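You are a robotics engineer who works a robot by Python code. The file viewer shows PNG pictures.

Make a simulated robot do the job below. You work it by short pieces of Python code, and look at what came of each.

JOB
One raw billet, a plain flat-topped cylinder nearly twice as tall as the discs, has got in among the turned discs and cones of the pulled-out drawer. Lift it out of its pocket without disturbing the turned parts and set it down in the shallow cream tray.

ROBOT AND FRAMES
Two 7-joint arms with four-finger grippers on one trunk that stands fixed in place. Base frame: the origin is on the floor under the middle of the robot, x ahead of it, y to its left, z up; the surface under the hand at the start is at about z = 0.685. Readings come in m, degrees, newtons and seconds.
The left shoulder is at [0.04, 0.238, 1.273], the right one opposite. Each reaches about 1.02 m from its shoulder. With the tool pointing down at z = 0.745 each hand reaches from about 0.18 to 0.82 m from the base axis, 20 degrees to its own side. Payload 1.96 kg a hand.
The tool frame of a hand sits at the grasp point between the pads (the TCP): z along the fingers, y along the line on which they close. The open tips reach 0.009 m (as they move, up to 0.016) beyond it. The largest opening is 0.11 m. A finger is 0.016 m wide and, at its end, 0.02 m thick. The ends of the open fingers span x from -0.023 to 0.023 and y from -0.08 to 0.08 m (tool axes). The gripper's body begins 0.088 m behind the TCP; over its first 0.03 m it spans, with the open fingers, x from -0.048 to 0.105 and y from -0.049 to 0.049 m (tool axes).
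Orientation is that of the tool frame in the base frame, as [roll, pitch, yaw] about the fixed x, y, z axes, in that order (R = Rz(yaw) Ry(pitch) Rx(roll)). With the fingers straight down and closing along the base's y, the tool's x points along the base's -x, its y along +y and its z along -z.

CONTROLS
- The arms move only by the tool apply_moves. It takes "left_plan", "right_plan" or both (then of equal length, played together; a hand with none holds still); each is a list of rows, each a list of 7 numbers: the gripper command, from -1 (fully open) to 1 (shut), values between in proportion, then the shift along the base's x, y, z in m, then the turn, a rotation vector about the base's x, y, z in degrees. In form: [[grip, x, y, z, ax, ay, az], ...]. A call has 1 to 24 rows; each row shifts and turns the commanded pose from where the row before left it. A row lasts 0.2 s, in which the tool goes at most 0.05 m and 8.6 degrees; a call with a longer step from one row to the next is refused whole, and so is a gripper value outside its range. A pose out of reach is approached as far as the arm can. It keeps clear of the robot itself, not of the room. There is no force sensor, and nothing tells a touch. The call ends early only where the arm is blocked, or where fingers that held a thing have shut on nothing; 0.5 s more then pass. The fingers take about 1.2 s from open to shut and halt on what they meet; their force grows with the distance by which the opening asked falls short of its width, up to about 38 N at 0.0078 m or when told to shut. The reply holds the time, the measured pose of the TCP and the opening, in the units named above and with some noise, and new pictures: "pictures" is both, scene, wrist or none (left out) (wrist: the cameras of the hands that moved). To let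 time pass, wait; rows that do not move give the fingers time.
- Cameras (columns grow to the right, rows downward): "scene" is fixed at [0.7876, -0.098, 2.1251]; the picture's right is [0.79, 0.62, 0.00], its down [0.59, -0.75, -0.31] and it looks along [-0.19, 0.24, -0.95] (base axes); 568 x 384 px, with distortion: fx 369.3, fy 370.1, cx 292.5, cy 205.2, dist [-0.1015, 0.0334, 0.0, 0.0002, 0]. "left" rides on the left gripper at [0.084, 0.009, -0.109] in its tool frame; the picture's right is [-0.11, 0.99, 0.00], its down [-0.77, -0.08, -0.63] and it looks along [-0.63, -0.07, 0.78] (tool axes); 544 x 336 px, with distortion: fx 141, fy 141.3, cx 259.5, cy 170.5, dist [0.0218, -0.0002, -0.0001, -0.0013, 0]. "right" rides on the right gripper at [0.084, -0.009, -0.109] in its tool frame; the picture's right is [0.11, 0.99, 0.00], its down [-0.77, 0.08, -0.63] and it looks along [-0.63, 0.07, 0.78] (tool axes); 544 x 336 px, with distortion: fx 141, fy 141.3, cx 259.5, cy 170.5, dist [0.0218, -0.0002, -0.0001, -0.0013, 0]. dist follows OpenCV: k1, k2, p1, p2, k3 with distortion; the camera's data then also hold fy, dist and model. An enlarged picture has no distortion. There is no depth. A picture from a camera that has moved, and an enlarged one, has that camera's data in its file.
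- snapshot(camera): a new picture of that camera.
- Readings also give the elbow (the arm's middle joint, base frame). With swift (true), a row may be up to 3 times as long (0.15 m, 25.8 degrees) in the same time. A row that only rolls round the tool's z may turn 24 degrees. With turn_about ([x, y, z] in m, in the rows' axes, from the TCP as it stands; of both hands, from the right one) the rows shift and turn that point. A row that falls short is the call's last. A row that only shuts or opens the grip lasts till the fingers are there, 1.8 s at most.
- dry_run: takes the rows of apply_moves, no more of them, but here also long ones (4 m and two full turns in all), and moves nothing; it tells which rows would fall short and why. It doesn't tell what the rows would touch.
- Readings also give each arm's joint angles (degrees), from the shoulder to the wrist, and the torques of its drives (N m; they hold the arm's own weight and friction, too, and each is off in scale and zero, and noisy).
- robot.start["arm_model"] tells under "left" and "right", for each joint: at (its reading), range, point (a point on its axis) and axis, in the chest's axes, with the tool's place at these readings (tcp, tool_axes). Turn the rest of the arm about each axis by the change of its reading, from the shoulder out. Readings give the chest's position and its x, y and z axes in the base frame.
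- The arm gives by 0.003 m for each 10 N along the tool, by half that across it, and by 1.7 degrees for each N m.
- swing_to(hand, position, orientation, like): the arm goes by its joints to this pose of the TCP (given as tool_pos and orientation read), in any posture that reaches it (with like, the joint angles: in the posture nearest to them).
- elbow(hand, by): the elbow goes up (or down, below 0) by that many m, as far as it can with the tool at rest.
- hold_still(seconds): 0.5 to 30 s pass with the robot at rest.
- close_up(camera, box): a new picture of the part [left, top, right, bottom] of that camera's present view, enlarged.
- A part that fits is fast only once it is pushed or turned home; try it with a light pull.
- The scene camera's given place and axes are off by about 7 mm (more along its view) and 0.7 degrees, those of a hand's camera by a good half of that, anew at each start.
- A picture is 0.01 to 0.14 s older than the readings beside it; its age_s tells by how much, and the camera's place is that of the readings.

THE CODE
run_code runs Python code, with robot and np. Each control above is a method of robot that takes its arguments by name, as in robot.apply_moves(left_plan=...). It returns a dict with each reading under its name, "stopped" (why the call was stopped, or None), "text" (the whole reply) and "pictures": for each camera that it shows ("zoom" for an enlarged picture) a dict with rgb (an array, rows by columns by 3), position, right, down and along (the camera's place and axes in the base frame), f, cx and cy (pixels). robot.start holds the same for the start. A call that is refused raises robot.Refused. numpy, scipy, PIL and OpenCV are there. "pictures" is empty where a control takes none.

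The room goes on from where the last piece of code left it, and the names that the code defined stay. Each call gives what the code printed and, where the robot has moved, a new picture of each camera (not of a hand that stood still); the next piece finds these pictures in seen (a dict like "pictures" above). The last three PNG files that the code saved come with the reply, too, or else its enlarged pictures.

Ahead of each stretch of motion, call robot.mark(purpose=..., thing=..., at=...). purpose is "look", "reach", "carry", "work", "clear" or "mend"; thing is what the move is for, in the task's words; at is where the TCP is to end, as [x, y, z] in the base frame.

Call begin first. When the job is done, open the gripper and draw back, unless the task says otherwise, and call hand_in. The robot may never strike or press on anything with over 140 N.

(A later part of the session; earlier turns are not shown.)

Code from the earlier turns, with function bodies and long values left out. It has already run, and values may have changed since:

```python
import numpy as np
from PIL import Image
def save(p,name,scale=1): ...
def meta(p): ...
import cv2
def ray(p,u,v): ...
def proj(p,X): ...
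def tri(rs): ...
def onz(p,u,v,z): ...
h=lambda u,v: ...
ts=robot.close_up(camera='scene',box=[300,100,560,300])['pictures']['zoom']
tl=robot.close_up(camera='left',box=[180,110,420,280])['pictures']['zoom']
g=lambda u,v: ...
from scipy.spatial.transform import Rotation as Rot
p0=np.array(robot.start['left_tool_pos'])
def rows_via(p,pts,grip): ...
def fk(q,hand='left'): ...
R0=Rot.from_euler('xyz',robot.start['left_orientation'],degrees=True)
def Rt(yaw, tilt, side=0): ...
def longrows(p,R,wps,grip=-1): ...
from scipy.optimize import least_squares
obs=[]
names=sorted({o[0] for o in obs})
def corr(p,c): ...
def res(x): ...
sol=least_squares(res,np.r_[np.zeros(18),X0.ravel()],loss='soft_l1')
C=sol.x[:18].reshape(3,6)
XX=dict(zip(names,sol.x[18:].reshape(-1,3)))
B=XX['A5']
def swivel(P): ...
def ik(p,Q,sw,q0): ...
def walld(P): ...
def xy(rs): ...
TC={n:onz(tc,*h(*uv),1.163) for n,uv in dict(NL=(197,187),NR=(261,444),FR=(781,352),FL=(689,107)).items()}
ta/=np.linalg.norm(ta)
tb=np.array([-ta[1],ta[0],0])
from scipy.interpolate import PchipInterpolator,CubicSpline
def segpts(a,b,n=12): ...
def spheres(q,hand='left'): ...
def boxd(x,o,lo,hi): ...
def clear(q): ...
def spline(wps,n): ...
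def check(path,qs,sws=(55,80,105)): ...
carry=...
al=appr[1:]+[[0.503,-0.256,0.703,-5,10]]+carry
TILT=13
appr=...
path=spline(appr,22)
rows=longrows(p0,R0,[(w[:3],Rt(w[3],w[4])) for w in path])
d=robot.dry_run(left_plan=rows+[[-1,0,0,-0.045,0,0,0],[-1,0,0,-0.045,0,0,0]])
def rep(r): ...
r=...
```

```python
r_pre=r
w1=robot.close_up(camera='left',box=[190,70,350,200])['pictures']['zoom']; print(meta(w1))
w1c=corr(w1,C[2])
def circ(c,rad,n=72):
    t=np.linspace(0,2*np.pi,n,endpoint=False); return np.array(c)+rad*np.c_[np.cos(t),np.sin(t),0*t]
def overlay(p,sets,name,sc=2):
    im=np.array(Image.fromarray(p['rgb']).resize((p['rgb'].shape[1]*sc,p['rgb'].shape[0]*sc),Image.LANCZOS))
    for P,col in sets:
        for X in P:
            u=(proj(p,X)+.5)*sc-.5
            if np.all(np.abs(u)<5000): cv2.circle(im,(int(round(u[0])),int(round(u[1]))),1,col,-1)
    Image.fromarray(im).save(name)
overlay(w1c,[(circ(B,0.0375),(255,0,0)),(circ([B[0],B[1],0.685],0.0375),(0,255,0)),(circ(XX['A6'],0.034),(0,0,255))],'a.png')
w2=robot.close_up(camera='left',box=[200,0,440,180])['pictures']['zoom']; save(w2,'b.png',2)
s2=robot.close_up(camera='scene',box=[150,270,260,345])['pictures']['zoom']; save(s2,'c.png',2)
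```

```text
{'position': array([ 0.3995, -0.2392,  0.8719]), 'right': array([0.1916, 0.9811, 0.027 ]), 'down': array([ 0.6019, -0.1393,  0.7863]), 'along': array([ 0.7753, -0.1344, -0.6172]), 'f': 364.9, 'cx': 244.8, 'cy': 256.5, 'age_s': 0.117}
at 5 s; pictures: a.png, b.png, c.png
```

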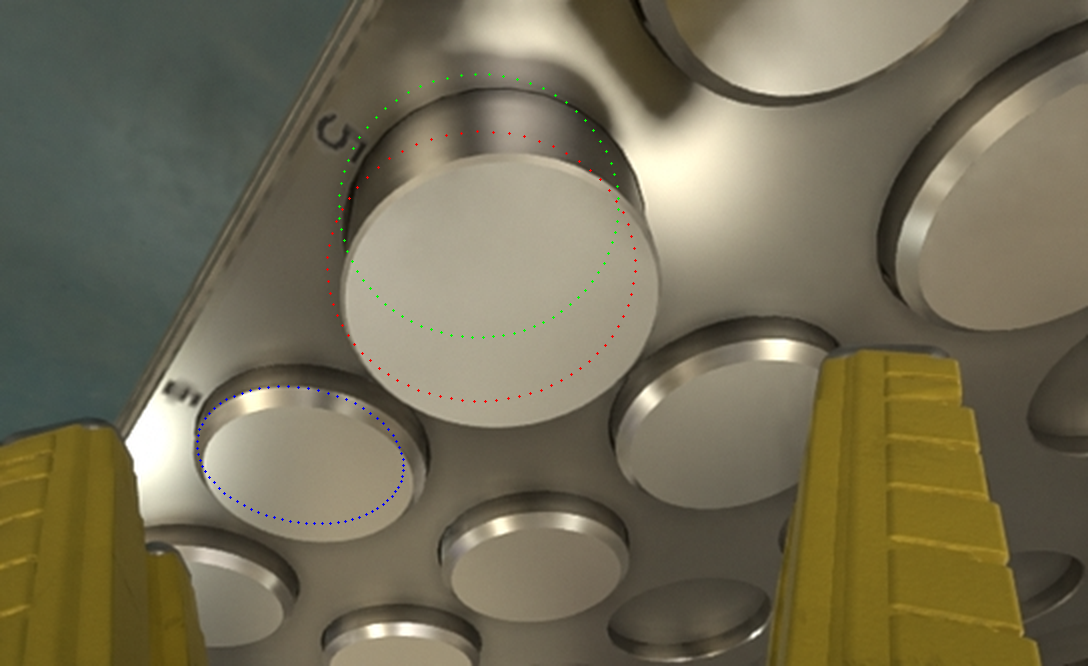

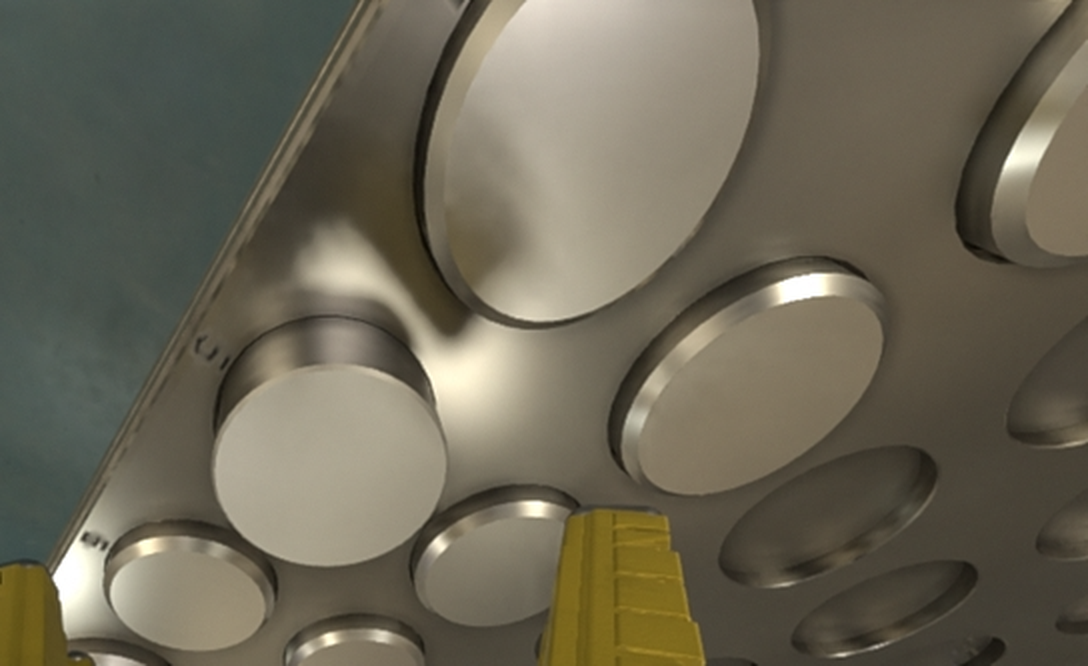

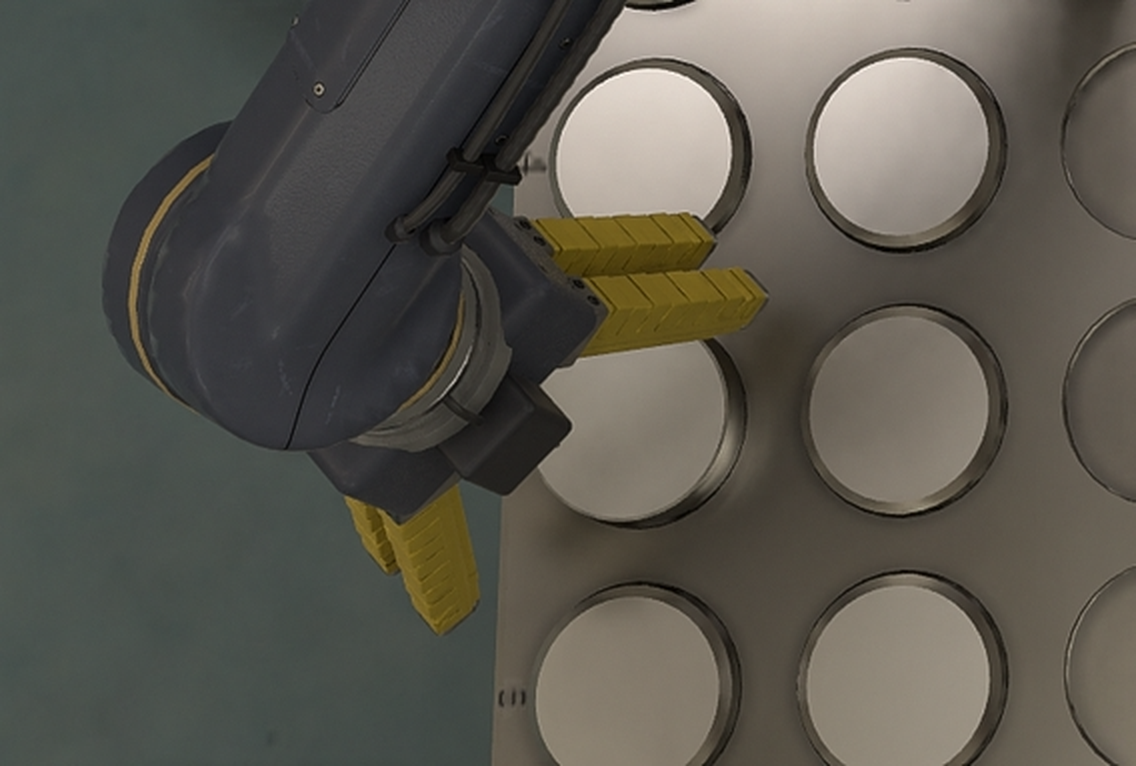

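```python
from scipy.ndimage import gaussian_filter,map_coordinates
def fitcirc(p,uvs,z):
    P=np.array([onz(p,*h(*uv),z) for uv in uvs])[:,:2]
    s=least_squares(lambda x:np.linalg.norm(P-x[:2],axis=1)-x[2],[*P.mean(0),0.03]); return s.x,np.abs(s.fun).max()
E={'A5':(w1,[(346,297),(500,160),(657,277),(500,426),(381,382),(639,358),(618,203),(381,210)]),
'A6':(w1,[(203,460),(295,408),(412,488),(325,542),(240,516),(370,432)]),
'B5':(w2,[(638,450),(700,494),(883,335),(825,300),(740,328),(830,430),(668,388)]),
'A4':(w2,[(443,170),(560,321),(757,30),(700,215),(476,282),(470,65)])}
foot=[(400,122),(505,88),(600,130),(363,167),(636,185)]
for k,(p,uv) in E.items():
    for z in (XX[k][2]-0.005,XX[k][2],XX[k][2]+0.005): print(k,round(z,3),fitcirc(corr(p,C[2]),uv,z),fitcirc(p,uv,z)[0])
def res2(x):
    r=list(res(x[:-5])); Cc=x[:18].reshape(3,6); X=dict(zip(names,x[18:-5].reshape(-1,3)))
    for i,(k,(p,uv)) in enumerate(E.items()):
        pc=corr(p,Cc[2])
        for u in uv: r.append((np.linalg.norm(onz(pc,*h(*u),X[k][2])-X[k])-x[-5+i])/0.0005)
    pc=corr(w1,Cc[2])
    for u in foot: r.append((np.linalg.norm((onz(pc,*h(*u),x[-1])-X['A5'])[:2])-x[-5]-0.002)/0.001)
    return np.array(r)
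sol2=least_squares(res2,np.r_[sol.x,0.037,0.034,0.034,0.034,0.685],loss='soft_l1')
C2=sol2.x[:18].reshape(3,6); X2=dict(zip(names,sol2.x[18:-5].reshape(-1,3)))
print(C2[:,:3],np.degrees(C2[:,3:]),sol2.cost,sol2.x[-5:])
for k in names: print(k,X2[k])
# finger tips in the tool frame, as a check on the camera
Rm=Rot.from_euler('xyz',r_pre['left_orientation'],degrees=True).as_matrix(); tp=np.array(r_pre['left_tool_pos'])
for cam in (w1,corr(w1,C2[2])):
  for uv in ((822,356),(125,432),(958,360)):
    o,d=ray(cam,*h(*uv)); o=Rm.T@(o-tp); d=Rm.T@d; print(uv,o+d*(0.023-o[0])/d[0])
```

```text
A5 0.709 (array([ 0.5177, -0.2533,  0.041 ]), np.float64(0.0006334742054071515)) [ 0.5204 -0.255   0.0418]
A5 0.714 (array([ 0.514 , -0.2529,  0.0397]), np.float64(0.0006137416971341361)) [ 0.5167 -0.2545  0.0405]
A5 0.719 (array([ 0.5103, -0.2524,  0.0384]), np.float64(0.0005940091889215793)) [ 0.513  -0.254   0.0392]
A6 0.695 (array([ 0.5842, -0.3353,  0.0361]), np.float64(0.0010061165510158038)) [ 0.5884 -0.3389  0.037 ]
A6 0.7 (array([ 0.5789, -0.3325,  0.0351]), np.float64(0.0009772658925629105)) [ 0.5831 -0.3361  0.036 ]
A6 0.705 (array([ 0.5736, -0.3297,  0.0341]), np.float64(0.0009484152345006144)) [ 0.5778 -0.3333  0.0349]
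B5 0.694 (array([ 0.5302, -0.1025,  0.0362]), np.float64(0.0008935994827258473)) [ 0.5328 -0.1022  0.0367]
B5 0.699 (array([ 0.5265, -0.1063,  0.0352]), np.float64(0.0008681875330142849)) [ 0.5291 -0.106   0.0356]
B5 0.704 (array([ 0.5228, -0.1102,  0.0342]), np.float64(0.000842775583862386)) [ 0.5254 -0.1099  0.0346]
A4 0.697 (array([ 0.4452, -0.1745,  0.0364]), np.float64(0.00165550931129764)) [ 0.4466 -0.1749  0.0368]
A4 0.702 (array([ 0.4439, -0.1763,  0.0353]), np.float64(0.0016076316814190375)) [ 0.4453 -0.1767  0.0358]
A4 0.707 (array([ 0.4426, -0.1782,  0.0343]), np.float64(0.0015597540513268282)) [ 0.4439 -0.1786  0.0347]
[[-0.0034 -0.0038  0.0059]
 [-0.0002  0.0008  0.0029]
 [-0.0013 -0.0058  0.0053]] [[ 0.2334 -0.4174  0.16  ]
 [-0.2681 -0.0903 -0.2105]
 [ 0.089   0.1732 -0.1046]] 272.56128024678094 [0.0361 0.0329 0.1032 0.0336 0.695 ]
A1 [0.2522 0.0424 0.7363]
A4 [ 0.4425 -0.1813  0.7039]
A5 [ 0.5044 -0.2538  0.7226]
A6 [ 0.5674 -0.3281  0.707 ]
B2 [0.3891 0.0329 0.7212]
B5 [ 0.5828 -0.1855  0.7397]
C5 [ 0.6573 -0.1262  0.6906]
E1 [0.5572 0.3023 0.6858]
E2 [0.6205 0.2262 0.6875]
cornerNL [0.1509 0.0851 0.6858]
cornerNR [ 0.7248 -0.5961  0.6865]
dark corner [0.8769 0.0613 1.1127]
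hole [0.2311 0.1127 0.6888]
tower base [0.8921 0.2208 1.1096]
tower top [0.887  0.2254 1.3002]
tray bot NR [0.7343 0.2231 1.1069]
tray top NL [0.5697 0.3652 1.1617]
tray top NR [0.7316 0.2222 1.1619]
wall corner [0.5138 0.4726 1.1051]
(822, 356) [0.023  0.0566 0.0024]
(125, 432) [ 0.023  -0.0618 -0.0018]
(958, 360) [ 0.023   0.0758 -0.0028]
(822, 356) [0.023  0.0571 0.0131]
(125, 432) [ 0.023  -0.0639  0.0083]
(958, 360) [0.023  0.0769 0.0078]
at 5 s; pictures: none, as the robot has not moved
```

```python
E['B5']=(w1,[(633,462),(715,508),(780,362),(700,381),(775,497),(655,492),(655,415)])
XX0=sol.x.copy()
sol2=least_squares(res2,np.r_[sol.x,0.037,0.034,0.034,0.034,0.685],loss='soft_l1')
C2=sol2.x[:18].reshape(3,6); X2=dict(zip(names,sol2.x[18:-5].reshape(-1,3)))
print(C2[:,:3],np.degrees(C2[:,3:]),sol2.cost,sol2.x[-5:])
for k in names: print(k,X2[k])
wf=robot.close_up(camera='left',box=[140,110,380,260])['pictures']['zoom']
def T(l): return tp+np.array(l)@Rm.T
tips=[[x,s*y,0.009 if y<0.06 else 0.003] for x in (-0.023,-0.007,0.007,0.023) for s in (-1,1) for y in (0.055,0.08)]
overlay(wf,[(T(tips),(255,0,0))],'a.png')
overlay(corr(wf,C2[2]),[(T(tips),(255,0,0))],'b.png')
overlay(corr(s2,C2[0]),[(T(tips),(255,0,0)),(circ(X2['A5'],0.0375),(0,255,0))],'c.png')
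```

```text
[[-0.0022 -0.0029  0.003 ]
 [-0.0002  0.0009  0.0023]
 [-0.0013 -0.005   0.0039]] [[ 0.2935 -0.4176  0.1444]
 [-0.2781 -0.0473 -0.214 ]
 [ 0.1056  0.255  -0.0809]] 37.022371211225405 [0.0365 0.0331 0.0331 0.0339 0.6943]
A1 [0.2518 0.0431 0.7356]
A4 [ 0.4424 -0.1805  0.7038]
A5 [ 0.505  -0.2537  0.7224]
A6 [ 0.568  -0.3281  0.7073]
B2 [0.3891 0.0337 0.7202]
B5 [ 0.5814 -0.1892  0.7062]
C5 [ 0.6581 -0.1257  0.6894]
E1 [0.5575 0.3037 0.6853]
E2 [0.621  0.2275 0.687 ]
cornerNL [0.1504 0.0859 0.6858]
cornerNR [ 0.725  -0.5956  0.6864]
dark corner [0.8785 0.062  1.1125]
hole [0.2307 0.1136 0.6883]
tower base [0.8937 0.222  1.1095]
tower top [0.8887 0.2262 1.3009]
tray bot NR [0.7354 0.2241 1.107 ]
tray top NL [0.5704 0.3665 1.1622]
tray top NR [0.7328 0.2232 1.1623]
wall corner [0.514  0.4748 1.1047]
at 5 s; pictures: a.png, b.png, c.png
```

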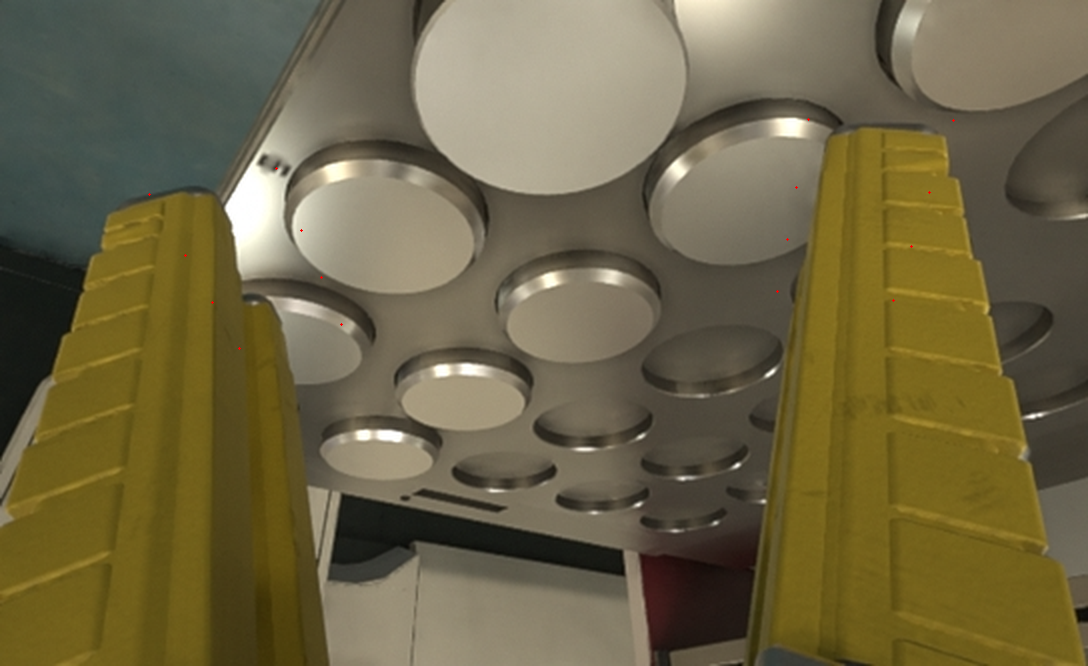

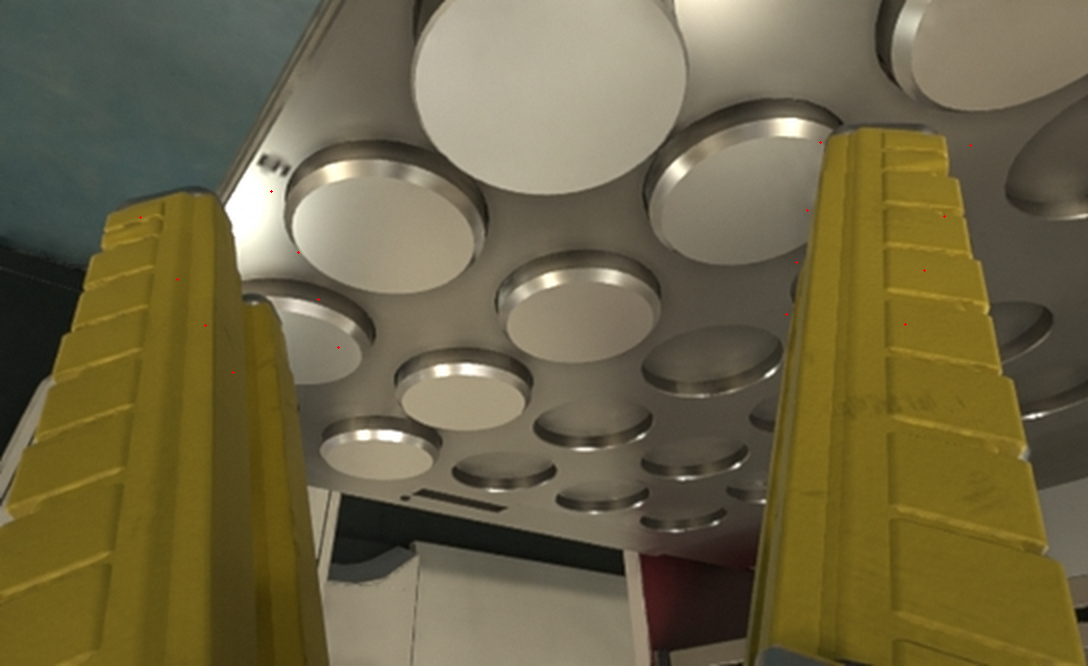

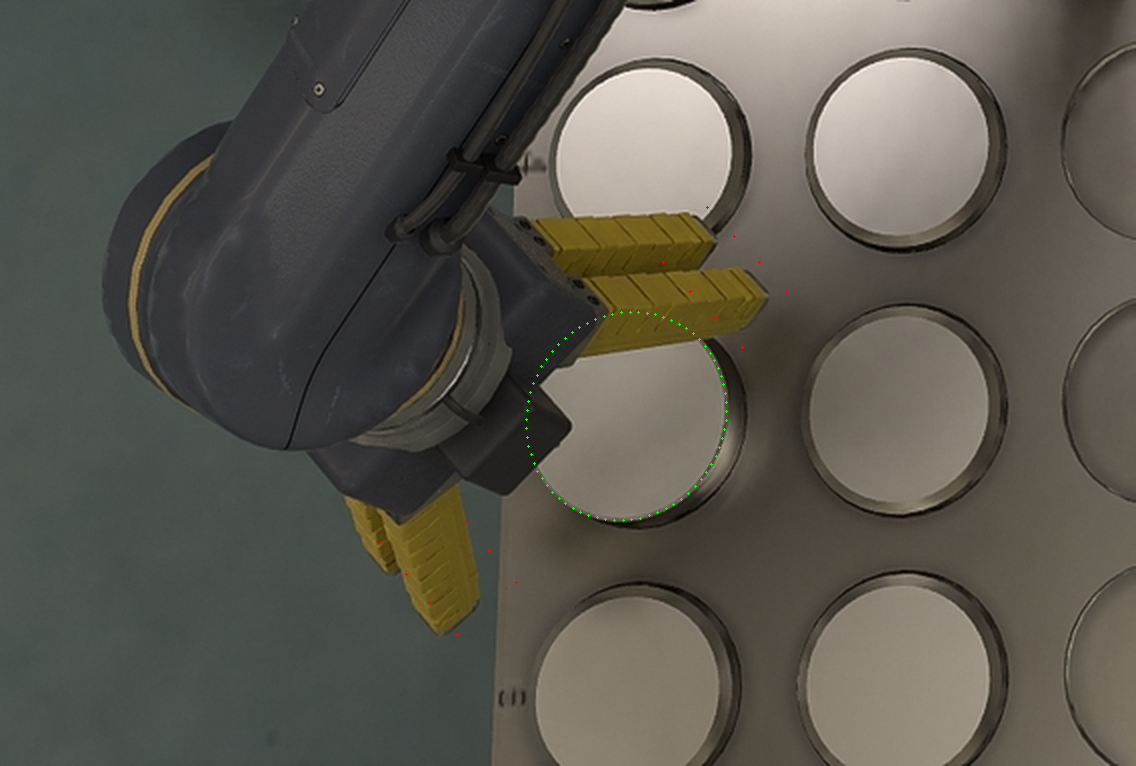

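```python
kr=robot.close_up(camera='scene',box=[80,145,190,240])['pictures']['zoom']
kl=robot.close_up(camera='scene',box=[150,20,260,125])['pictures']['zoom']
def pose(r,hand): return np.array(r[hand+'_tool_pos']),Rot.from_euler('xyz',r[hand+'_orientation'],degrees=True).as_matrix()
L0,Rr0,L1=pose(robot.start,'left'),pose(robot.start,'right'),pose(r_pre,'left')
# (camera index, picture, hand pose, x code, y sign, pixel)
FO=[(0,kl,L0,2,-1,(423,637)),(0,kl,L0,1,-1,(458,654)),(0,kl,L0,-1,-1,(501,674)),(0,kl,L0,-2,-1,(540,693)),(0,kl,L0,-2,1,(800,340)),
(0,kr,Rr0,-2,-1,(493,716)),(0,kr,Rr0,-2,1,(841,241)),(0,kr,Rr0,1,-1,(404,663)),(0,kr,Rr0,1,1,(754,192)),
(0,s2,L1,-2,-1,(443,636)),(0,s2,L1,-2,1,(769,293)),(0,s2,L1,-1,1,(748,268)),(0,s2,L1,1,1,(717,238)),(0,s2,L1,2,1,(697,213)),
(2,wf,L1,2,1,(935,126)),(2,wf,L1,2,-1,(118,204))]
def res3(x):
    ex=x[-10:]; Cc=x[:18].reshape(3,6); X=dict(zip(names,x[18:-10].reshape(-1,3))); r=[]
    for k,ci,p,uv in obs: r+=list((proj(corr(p,Cc[ci]),X[k])-uv)/(0.5 if 'dist' in p else 1.2))
    for ci,s in enumerate((1,.6,.6)): r+=list(Cc[ci,:3]/(np.array([.005,.005,.01])*s))+list(Cc[ci,3:]/np.radians(0.5*s))
    for k in ('C5','E1','E2','cornerNL','cornerNR','hole'): r.append((X[k][2]-ex[4])/0.002)
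    for k in ('A4','A6','B5'): r.append((X[k][2]-ex[9])/0.001)
    for i,(k,(p,uv)) in enumerate(E.items()):
        pc=corr(p,Cc[2])
        for u in uv: r.append((np.linalg.norm(onz(pc,*h(*u),X[k][2])-X[k])-ex[i])/0.001)
    pc=corr(w1,Cc[2])
    for u in foot: r.append((np.linalg.norm((onz(pc,*h(*u),ex[4])-X['A5'])[:2])-ex[0]-0.002)/0.0015)
    r+=list((ex[5:9]-[0.008,0.022,0.079,0.003])/[.002,.002,.003,.004])
    for ci,p,(t,R),xc,ys,uv in FO:
        l=np.array([np.sign(xc)*ex[4+abs(xc)],ys*ex[7],ex[8]]); o,d=ray(corr(p,Cc[ci]),*h(*uv)); r+=list(np.cross(t+R@l-o,d)/0.0012)
    return np.array(r)
sol3=least_squares(res3,np.r_[sol2.x,0.008,0.022,0.079,0.003,0.705],loss='soft_l1')
C3=sol3.x[:18].reshape(3,6); X3=dict(zip(names,sol3.x[18:-10].reshape(-1,3)))
print(C3[:,:3],np.degrees(C3[:,3:]),sol3.cost,sol3.x[-10:])
for k in names: print(k,X3[k])
print(np.round(np.linalg.norm(sol3.fun[-48:].reshape(-1,3),axis=1),1))
overlay(corr(w1,C3[2]),[(circ(X3['A5'],sol3.x[-10]),(255,0,0)),(circ([*X3['A5'][:2],sol3.x[-6]],0.0385),(0,255,0)),(circ(X3['A6'],0.033),(0,0,255)),(circ(X3['B5'],0.033),(0,0,255))],'a.png')
```

```text
[[-0.0033 -0.0044 -0.0034]
 [ 0.0015  0.0021 -0.0004]
 [ 0.0043 -0.001   0.0029]] [[ 0.4073 -0.2114 -0.1304]
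 [-0.6747  0.0588 -0.1201]
 [-0.0309  0.1519 -0.06  ]] 26.793841319362055 [0.0367 0.0333 0.0331 0.0336 0.6978 0.0083 0.0222 0.0795 0.0023 0.7101]
A1 [0.2554 0.0476 0.7402]
A4 [ 0.4456 -0.1758  0.7096]
A5 [ 0.5084 -0.2492  0.726 ]
A6 [ 0.5719 -0.3238  0.7107]
B2 [0.3922 0.0381 0.7265]
B5 [ 0.5851 -0.1849  0.7101]
C5 [ 0.6614 -0.1206  0.6971]
E1 [0.5596 0.3068 0.6975]
E2 [0.6231 0.2314 0.6979]
cornerNL [0.1551 0.0907 0.6977]
cornerNR [ 0.7242 -0.5861  0.6981]
dark corner [0.8804 0.066  1.1187]
hole [0.2347 0.1175 0.6981]
tower base [0.8951 0.2261 1.1165]
tower top [0.8897 0.2305 1.3064]
tray bot NR [0.7365 0.2282 1.1133]
tray top NL [0.5706 0.3697 1.1693]
tray top NR [0.7337 0.2272 1.1682]
wall corner [0.5146 0.4774 1.1122]
[0.4 0.1 0.4 0.9 0.8 0.5 0.1 0.2 0.2 0.8 1.  0.3 0.7 0.4 0.3 0.5]
at 5 s; pictures: a.png
```

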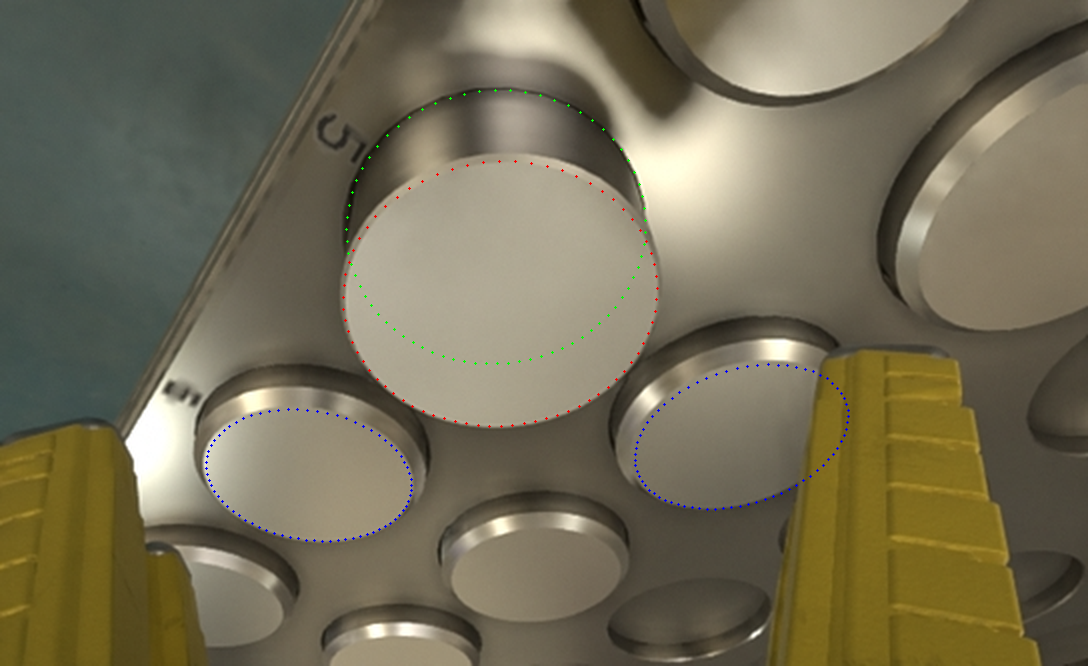

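```python
cur=np.array([0.5046,-0.2563,0.7854,-5,TILT])
G=np.array([0.5088,-0.2496,0.7183])
def go(path,grip,pictures=None):
    global cur
    rows=longrows(cur[:3],Rt(cur[3],cur[4]),[(w[:3],Rt(w[3],w[4])) for w in path])
    gs=np.broadcast_to(grip,len(rows))
    for r_,g_ in zip(rows,gs): r_[0]=float(g_)
    d=robot.dry_run(left_plan=rows)
    if 'every row' not in d['text']: print(d['text']); return None
    r=robot.apply_moves(left_plan=rows); cur=np.array(path[-1],float); rep(r); return r
robot.mark(purpose='reach',thing='raw billet',at=G.tolist())
r_low=go([[0.5078,-0.251,0.76,-5,TILT],[G[0],G[1],0.738,-5,TILT],[G[0],G[1],0.725,-5,TILT],[*G,-5,TILT]],[-1,-1,-0.9,-0.8])
w3=robot.close_up(camera='left',box=[140,90,390,260])['pictures']['zoom']
overlay(corr(w3,C3[2]),[(circ(X3['A5'],0.0367),(255,0,0)),(circ([*X3['A5'][:2],0.6978],0.0385),(0,255,0))],'a.png')
s3=robot.close_up(camera='scene',box=[165,275,255,345])['pictures']['zoom']; save(s3,'c.png',2)
```

```text
None [0.5085, -0.2506, 0.7172] [-179.9, 12.9, 174.8] 0.0993 [  67.9  -21.  -119.6   58.1 -132.2   71.1 -111.1] [27.82, -7.23, 8.48, 0.8, -0.42, -0.18, 0.07] [0.407, 0.0531, 1.1075] swivel 80 [0.3313 0.2242 0.4379 0.1866]
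at 6 s; pictures: scene, left, a.png, c.png
```

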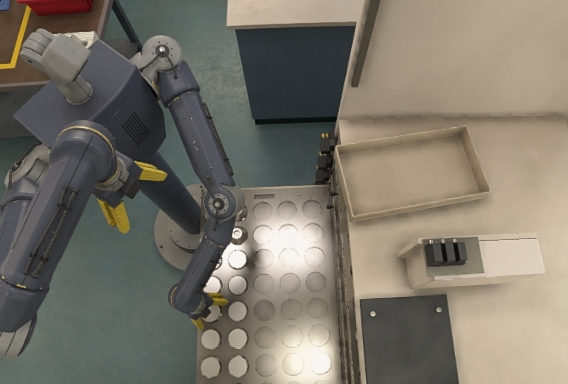

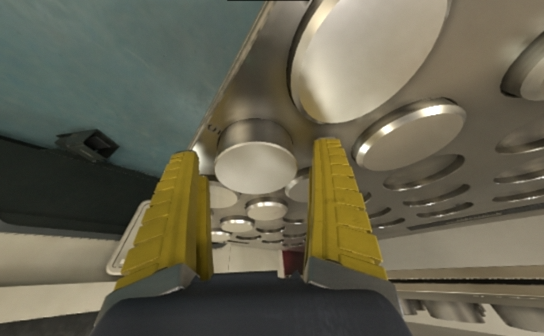

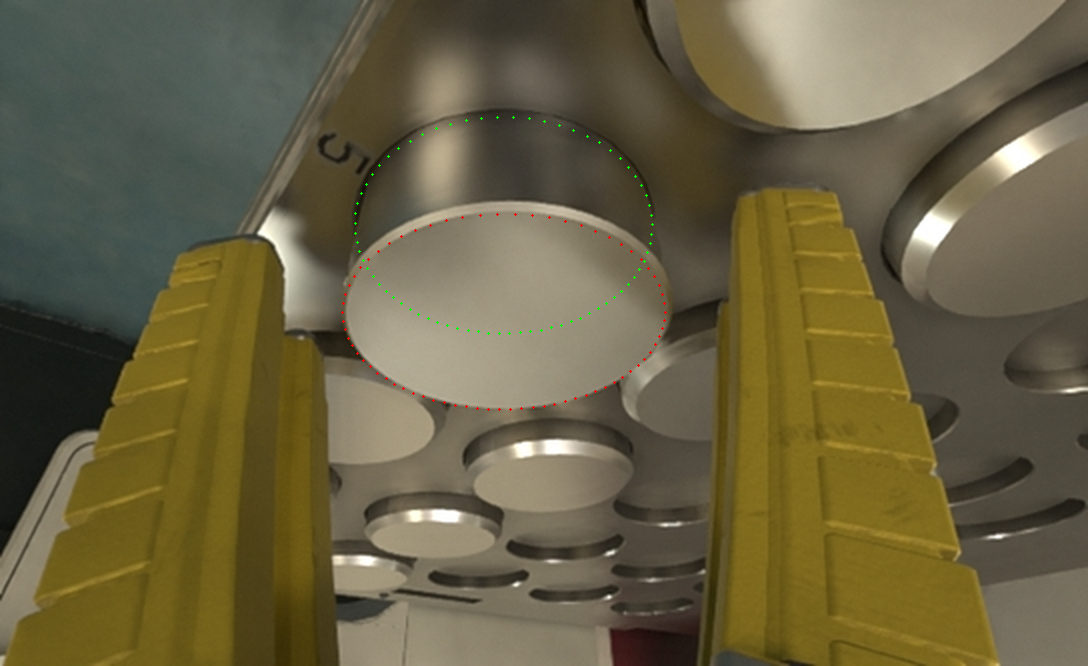

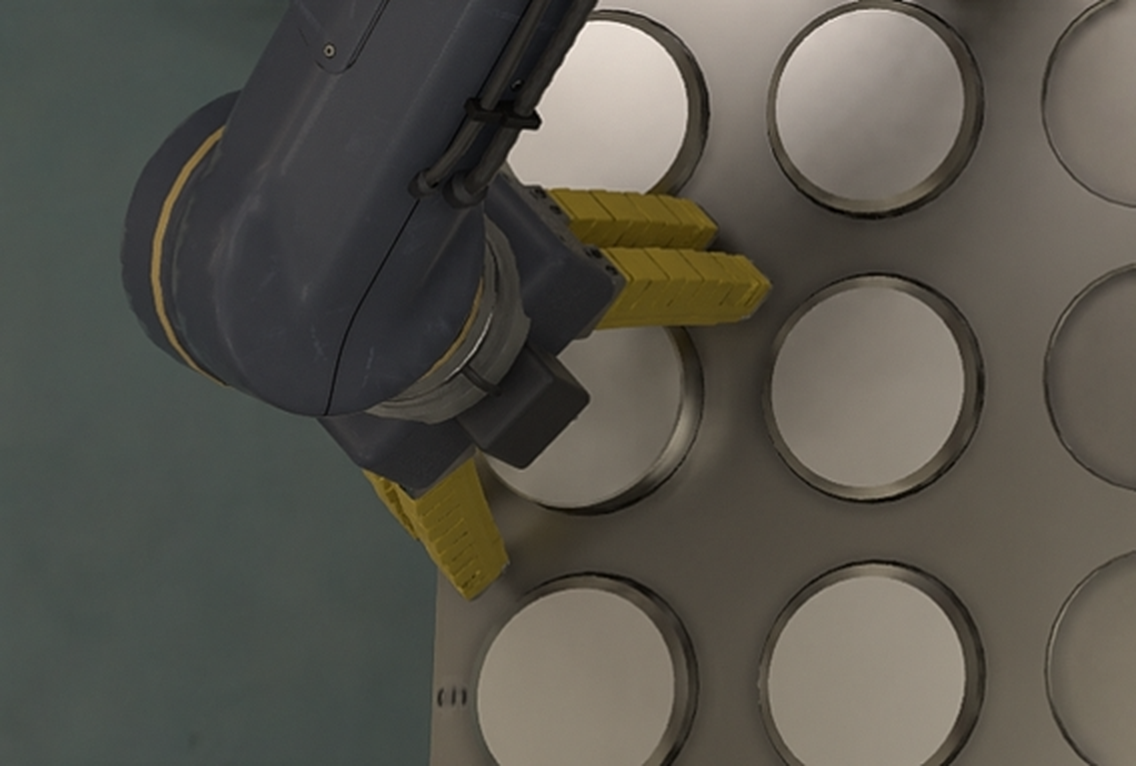

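```python
r_g=go([cur.copy()],1)
w4=robot.close_up(camera='left',box=[140,90,390,260])['pictures']['zoom']
overlay(corr(w4,C3[2]),[(circ(X3['A5'],0.0367),(255,0,0)),(circ([*X3['A5'][:2],0.6978],0.0385),(0,255,0))],'a.png')
```

```text
None [0.5079, -0.2497, 0.7173] [-179.9, 13.0, 174.8] 0.0701 [  68.   -21.  -119.6   58.3 -132.2   71.2 -110.9] [26.89, -7.1, 8.53, 0.32, -0.29, -0.03, -0.01] [0.4058, 0.0522, 1.1065] swivel 80 [0.3312 0.2243 0.4378 0.1862]
at 7 s; pictures: scene, left, a.png
```

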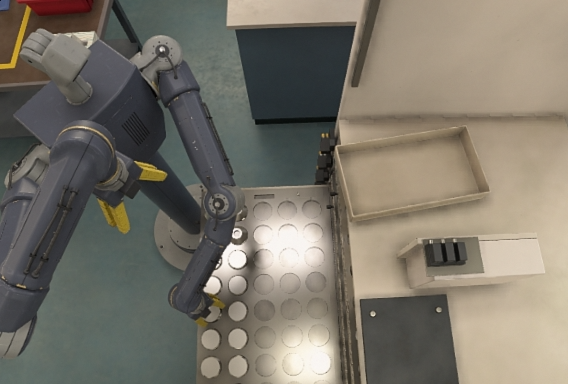

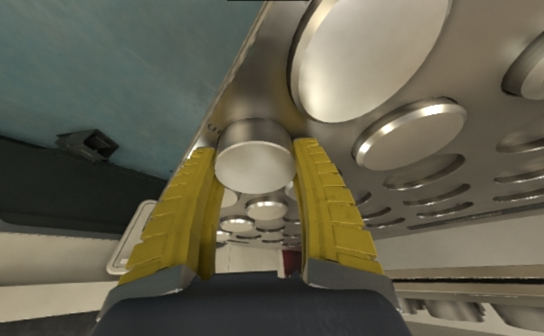

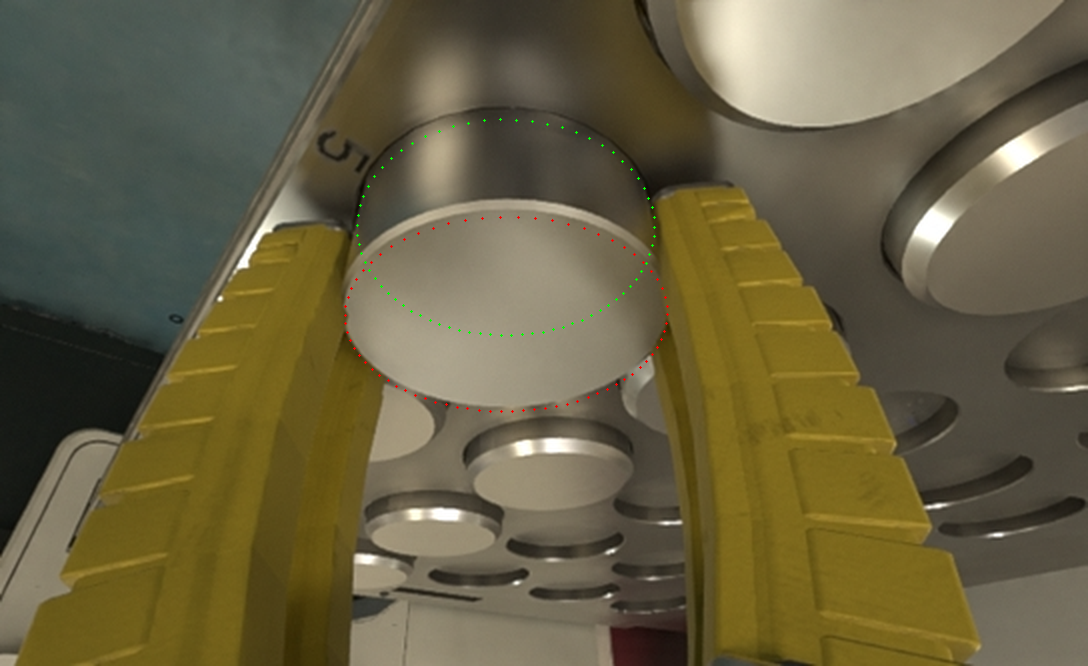

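```python
robot.mark(purpose='carry',thing='raw billet',at=[G[0],G[1],0.785])
r_up=go([[G[0],G[1],z,-5,TILT] for z in (0.723,0.731,0.743,0.762,0.785)],1)
w5=robot.close_up(camera='left',box=[140,60,390,260])['pictures']['zoom']
tg,Rg=pose(r_g,'left'); tu,Ru=pose(r_up,'left')
top_l=(circ(X3['A5']+[-0.0005,0,-0.0005],0.0367)-tg)@Rg; bot_l=(circ([X3['A5'][0]-0.0005,X3['A5'][1],0.685],0.0375)-tg)@Rg
overlay(corr(w5,C3[2]),[(tu+top_l@Ru.T,(255,0,0)),(tu+bot_l@Ru.T,(0,255,0))],'a.png')
```

```text
None [0.5082, -0.25, 0.7844] [-179.9, 13.0, 174.8] 0.0701 [  75.9  -19.3 -117.4   67.9 -130.1   75.5 -108.5] [30.21, -5.36, 10.98, 0.05, -0.47, -0.13, -0.02] [0.432, 0.065, 1.1589] swivel 77 [0.3151 0.2248 0.4141 0.1607]
at 9 s; pictures: scene, left, a.png
```

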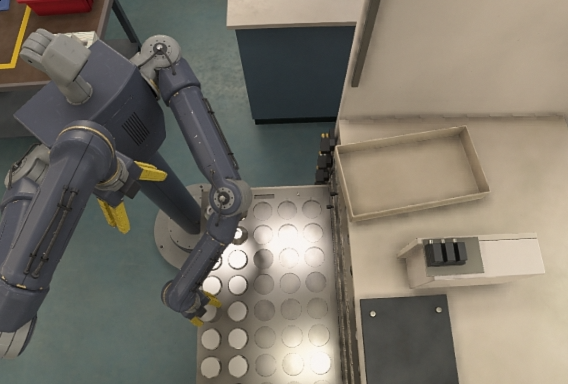

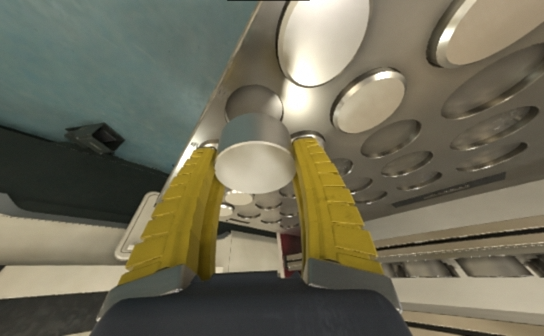

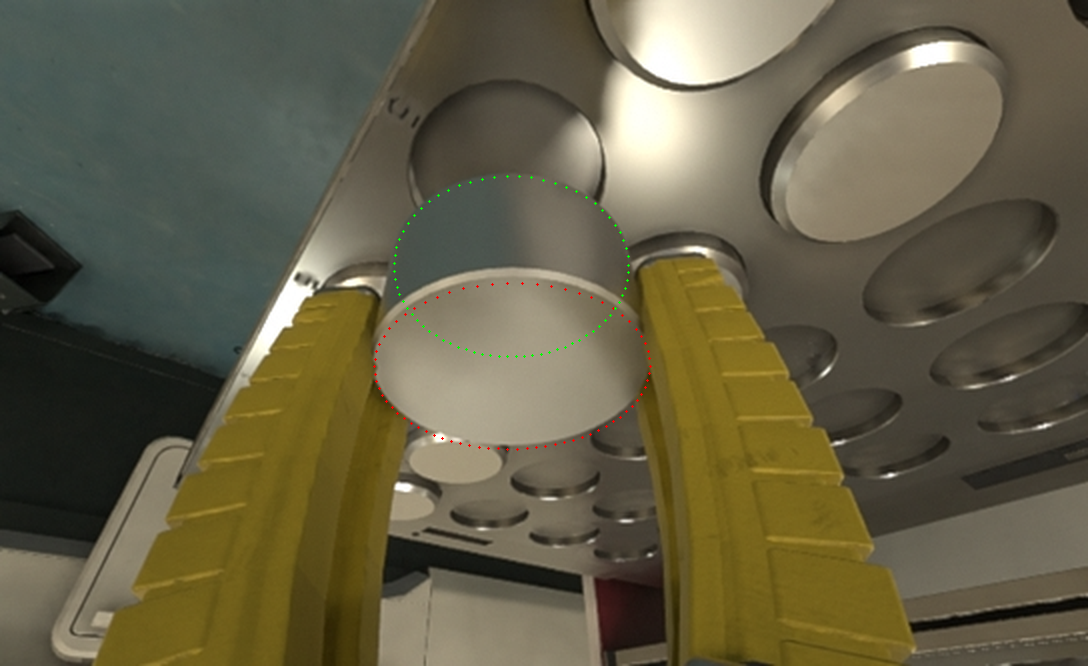

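```python
tc=corr(ts,C3[0]); TC={n:onz(tc,*h(*uv),1.169) for n,uv in dict(NL=(197,187),NR=(261,444),FR=(781,352),FL=(689,107)).items()}
ta=TC['FR']-TC['NR'];ta/=np.linalg.norm(ta); tb=np.array([-ta[1],ta[0],0])
PT=TC['NR']+0.117*ta+0.063*tb; print(TC,PT)
carry=[list(cur),[0.55,-0.16,0.90,15,TILT],[0.61,-0.05,1.06,47,TILT],[0.675,0.07,1.21,80,TILT],[0.722,0.21,1.245,108,TILT],[0.748,0.315,1.238,130,TILT],[PT[0],PT[1],1.215,138,TILT]]
w=np.array(carry); dd=np.linalg.norm(np.diff(w[:,:3],axis=0),axis=1); s=np.r_[0,np.cumsum(dd)]
v=np.array([.4,.75]+[1]*17+[.9,.75,.6,.45,.3]); cp=PchipInterpolator(s,w)(np.cumsum(v)/v.sum()*s[-1])
rows=longrows(cur[:3],Rt(cur[3],cur[4]),[(x[:3],Rt(x[3],x[4])) for x in cp],1)
print(max(np.linalg.norm(r[1:4]) for r in rows),max(np.linalg.norm(r[4:]) for r in rows),robot.dry_run(left_plan=rows)['text'])
check(cp,np.array(r_up['left_joint angles']),sws=(60,80,105))
```

```text
{'NL': array([0.5706, 0.3694, 1.169 ]), 'NR': array([0.7337, 0.2264, 1.169 ]), 'FR': array([1.0031, 0.5305, 1.169 ]), 'FL': array([0.8423, 0.6738, 1.169 ])} [0.7641 0.3558 1.169 ]
0.04394082104619971 8.311372715378047 every row is in reach
[ 0.513 -0.24   0.797 -2.994 13.   ] [332 266 420 109] [302 212 404 171] [288 182 419 230] [  76.  -17. -114.   70. -134.   80. -109.]
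[ 0.521 -0.221  0.82   0.871 13.   ] [314 264 403 108] [282 205 387 173] [270 167 404 232] [  78.  -15. -112.   74. -134.   83. -106.]
[ 0.532 -0.197  0.851  6.235 13.   ] [292 261 383 110] [259 200 368 176] [248 151 386 235] [  80.  -11. -110.   78. -135.   87. -103.]
[ 0.544 -0.173  0.883 11.842 13.   ] [270 254 367 117] [237 199 353 181] [229 141 370 212] [  83.   -8. -108.   82. -134.   91. -100.]
[ 0.555 -0.15   0.914 17.712 13.   ] [249 244 355 126] [217 191 341 178] [212 136 357 189] [  86.   -5. -106.   84. -134.   94.  -97.]
[ 0.567 -0.127  0.947 23.933 13.   ] [230 226 346 131] [199 188 332 167] [197 136 346 170] [  88.   -3. -104.   86. -133.   98.  -95.]
[ 0.579 -0.105  0.979 30.415 13.   ] [213 209 340 129] [183 189 325 155] [183 142 337 155] [  91.   -0. -102.   87. -132.  102.  -92.]
[ 0.591 -0.084  1.012 37.042 13.   ] [197 193 338 128] [169 193 322 147] [171 142 329 147] [  93.    2. -100.   87. -131.  105.  -91.]
[ 0.604 -0.061  1.044 43.693 13.   ] [183 175 335 131] [155 175 318 146] [159 140 321 146] [  95.    4.  -99.   86. -130.  109.  -89.]
[ 0.616 -0.039  1.076 50.263 13.   ] [171 158 325 138] [144 158 312 153] [148 143 312 153] [  98.    6.  -97.   85. -129.  113.  -88.]
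[ 0.629 -0.016  1.111 56.78  13.   ] [162 152 302 149] [135 152 302 161] [138 152 301 164] [ 100.    7.  -96.   83. -128.  117.  -88.]
[ 0.643  0.006  1.147 63.33  13.   ] [152 159 278 164] [128 159 278 165] [130 159 278 165] [ 103.    9.  -95.   80. -128.  121.  -88.]
[ 0.656  0.03   1.178 69.992 13.   ] [144 144 252 170] [121 144 252 170] [123 144 252 170] [ 105.   10.  -95.   76. -128.  125.  -89.]
[ 0.669  0.057  1.202 76.849 13.   ] [135 130 219 185] [113 130 219 185] [114 130 219 185] [ 107.   11.  -95.   72. -129.  129.  -90.]
[ 0.682  0.088  1.218 83.973 13.   ] [125 117 184 209] [102 117 184 209] [102 117 184 209] [ 108.   13.  -95.   69. -130.  132.  -90.]
[ 0.695  0.124  1.231 91.364 13.   ] [113 111 146 240] [ 90 111 146 240] [ 88 111 146 240] [ 108.   14.  -96.   65. -132.  135.  -90.]
[ 0.708  0.164  1.24  98.99  13.   ] [102 112 111 254] [ 79 112 111 264] [ 75 112 111 266] [ 109.   16.  -97.   61. -133.  137.  -90.]
[  0.72    0.204   1.245 106.819  13.   ] [ 89 117  90 261] [ 68 117  90 270] [ 65 117  90 272] [ 109.   18.  -98.   56. -135.  139.  -90.]
[  0.731   0.244   1.244 115.131  13.   ] [ 74 116  88 265] [ 54 116  88 274] [ 51 116  89 277] [ 109.   19. -100.   51. -136.  141.  -89.]
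[  0.739   0.281   1.242 122.908  13.   ] [ 63 114  76 269] [ 44 114  76 277] [ 41 113  76 280] [ 108.   20. -101.   46. -137.  142.  -88.]
[  0.746   0.31    1.239 128.945  13.   ] [ 58 110  51 269] [ 41 110  51 277] [ 37 110  51 280] [ 108.   20. -101.   40. -139.  143.  -89.]
[  0.754   0.331   1.232 133.203  13.   ] [ 58 104  39 266] [ 44 104  39 274] [ 40 104  39 277] [ 107.   19. -102.   34. -140.  143.  -90.]
[  0.76    0.346   1.222 136.139  13.   ] [ 61  94  37 263] [ 49  94  37 270] [ 46  94  37 273] [ 105.   18. -102.   29. -140.  143.  -91.]
[  0.764   0.356   1.215 138.     13.   ] [ 66  87  39 259] [ 57  87  39 266] [ 54  87  39 268] [ 104.   16. -102.   24. -141.  142.  -93.]
at 9 s; pictures: scene
```

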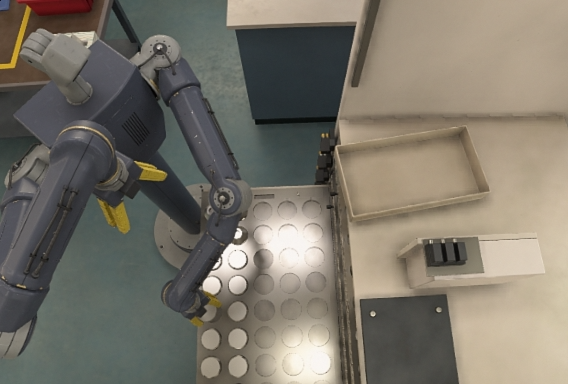

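```python
robot.mark(purpose='carry',thing='raw billet',at=[float(PT[0]),float(PT[1]),1.148])
r_ov=go(cp,1)
w6=robot.close_up(camera='left',box=[60,0,480,270])['pictures']['zoom']
tu,Ru=pose(r_ov,'left')
rim=np.vstack([segpts(TC[a_],TC[b_],60) for a_,b_ in (('NL','NR'),('NR','FR'),('FR','FL'),('FL','NL'))])
overlay(corr(w6,C3[2]),[(tu+top_l@Ru.T,(255,0,0)),(rim,(0,0,255))],'a.png')
s6=robot.close_up(camera='scene',box=[220,40,480,260])['pictures']['zoom']
overlay(corr(s6,C3[0]),[(rim,(0,0,255))],'b.png')
```

```text
None [0.7642, 0.3563, 1.2147] [179.9, 13.0, -41.9] 0.0701 [ 107.7   13.9 -125.5   21.8 -112.8  133.5  -88.7] [43.06, -1.14, 3.94, -5.98, -0.51, -0.06, 0.04] [0.4598, 0.3186, 1.3867] swivel 57 [0.0728 0.0866 0.0382 0.2547]
at 14 s; pictures: scene, left, a.png, b.png
```

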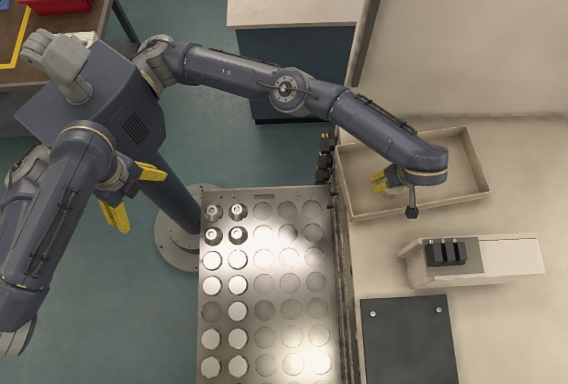

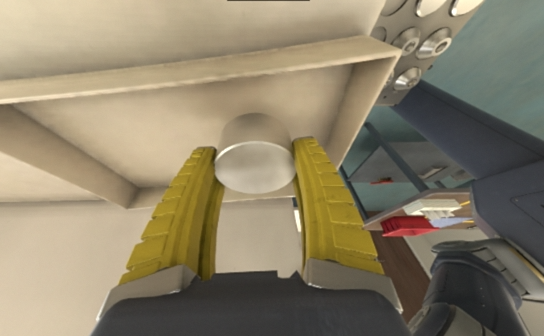

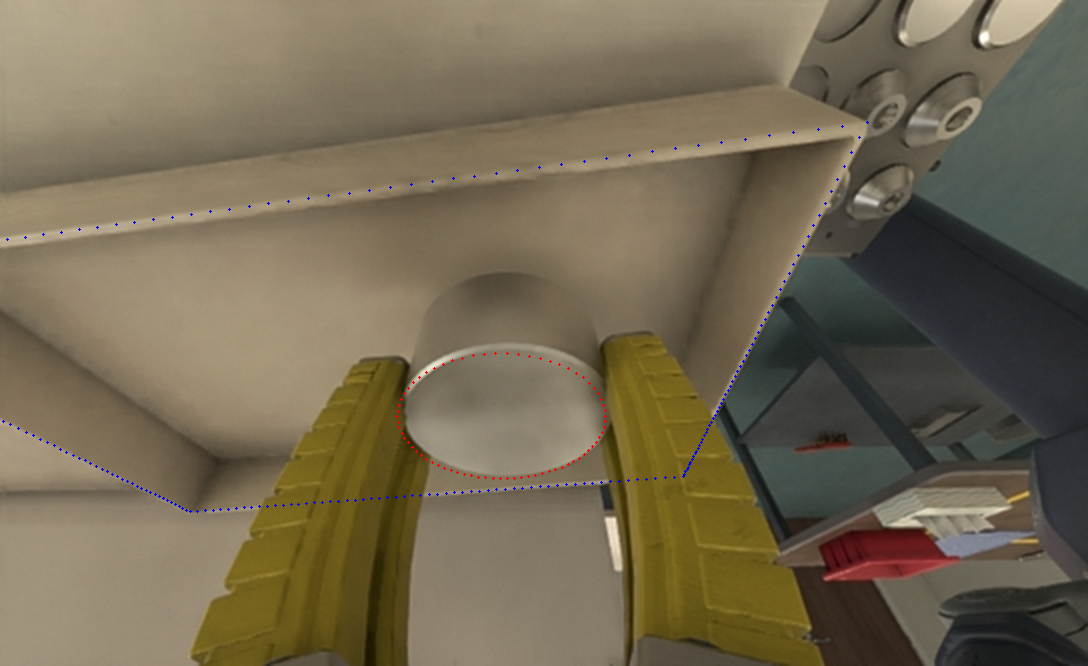

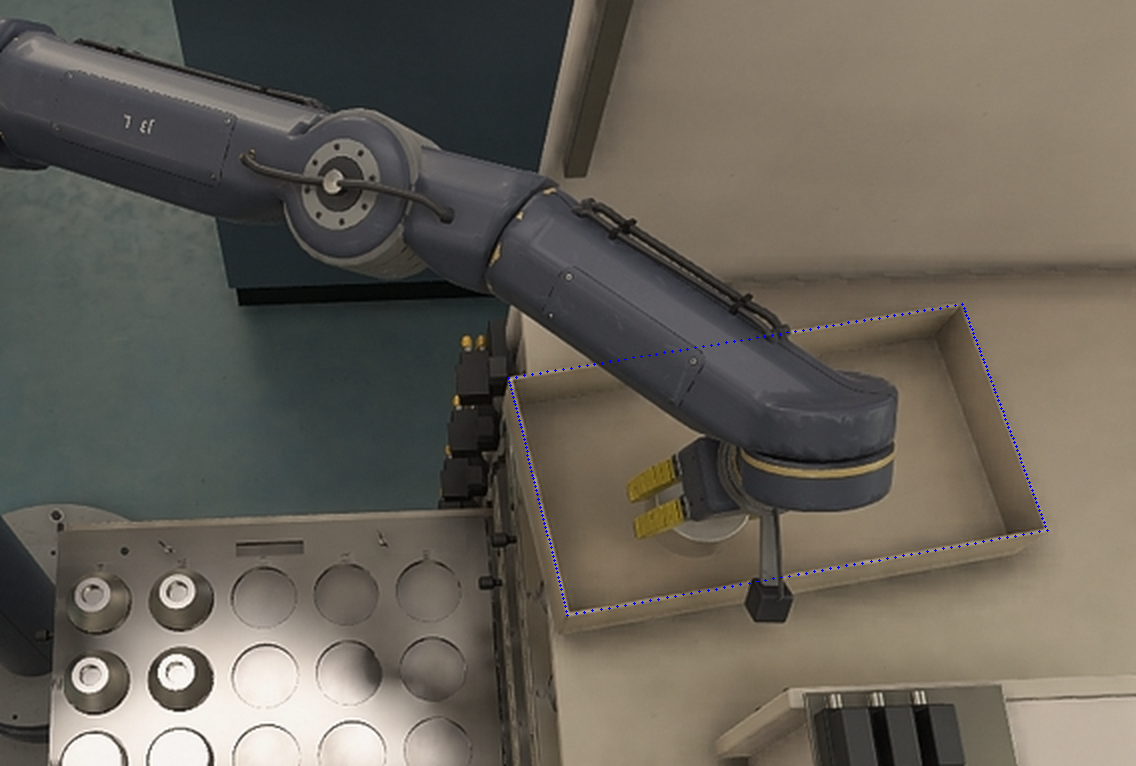

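```python
w6c,s6c=corr(w6,C3[2]),corr(s6,C3[0])
print('floor FL',tri([ray(w6c,*h(217,459)),ray(tc,*h(662,138))]))
print('rim FL',tri([ray(w6c,*h(191,511)),ray(tc,*h(689,107))]))
print('outer bottom NR',tri([ray(w6c,*h(783,85)),ray(tc,*h(255,464)),ray(corr(tl,C3[2]),*h(391,358))]))
print('rim NR',tri([ray(w6c,*h(868,125)),ray(tc,*h(261,444))]))
for z in (1.11,1.115,1.12):
    print(z,[round((onz(p,*h(*uv),z)-TC['NR'])@ta,4) for p,uv in ((w6c,(0,309)),(w6c,(217,459)),(tc,(662,138)),(tc,(738,355)),(w6c,(752,155)),(w6c,(690,335)))])
for z in (1.18,1.148):
    for sw in (57,80):
        print(z,sw,clear(ik(np.array([PT[0]+0.003,PT[1]+0.002,z]),Rt(138,13),sw,np.array(r_ov['left_joint angles']))[0]))
```

```text
floor FL (array([0.8432, 0.6748, 1.1176]), [0.0008, 0.0008])
rim FL (array([0.842 , 0.6743, 1.1684]), [0.0003, 0.0003])
outer bottom NR (array([0.7345, 0.2268, 1.1162]), [0.0017, 0.0025, 0.0015])
rim NR (array([0.7335, 0.2264, 1.1697]), [0.0003, 0.0003])
1.11 [np.float64(0.4176), np.float64(0.4217), np.float64(0.4123), np.float64(0.4091), np.float64(-0.0016), np.float64(-0.0014)]
1.115 [np.float64(0.4093), np.float64(0.4132), np.float64(0.4092), np.float64(0.406), np.float64(0.0011), np.float64(0.0013)]
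1.12 [np.float64(0.4009), np.float64(0.4048), np.float64(0.4062), np.float64(0.403), np.float64(0.0038), np.float64(0.004)]
1.18 57 [0.0573 0.0517 0.0382 0.2643]
1.18 80 [0.0443 0.0517 0.0382 0.2731]
1.148 57 [0.0469 0.0197 0.0382 0.2704]
1.148 80 [0.0324 0.0197 0.0382 0.2808]
at 14 s; pictures: none, as the robot has not moved
```

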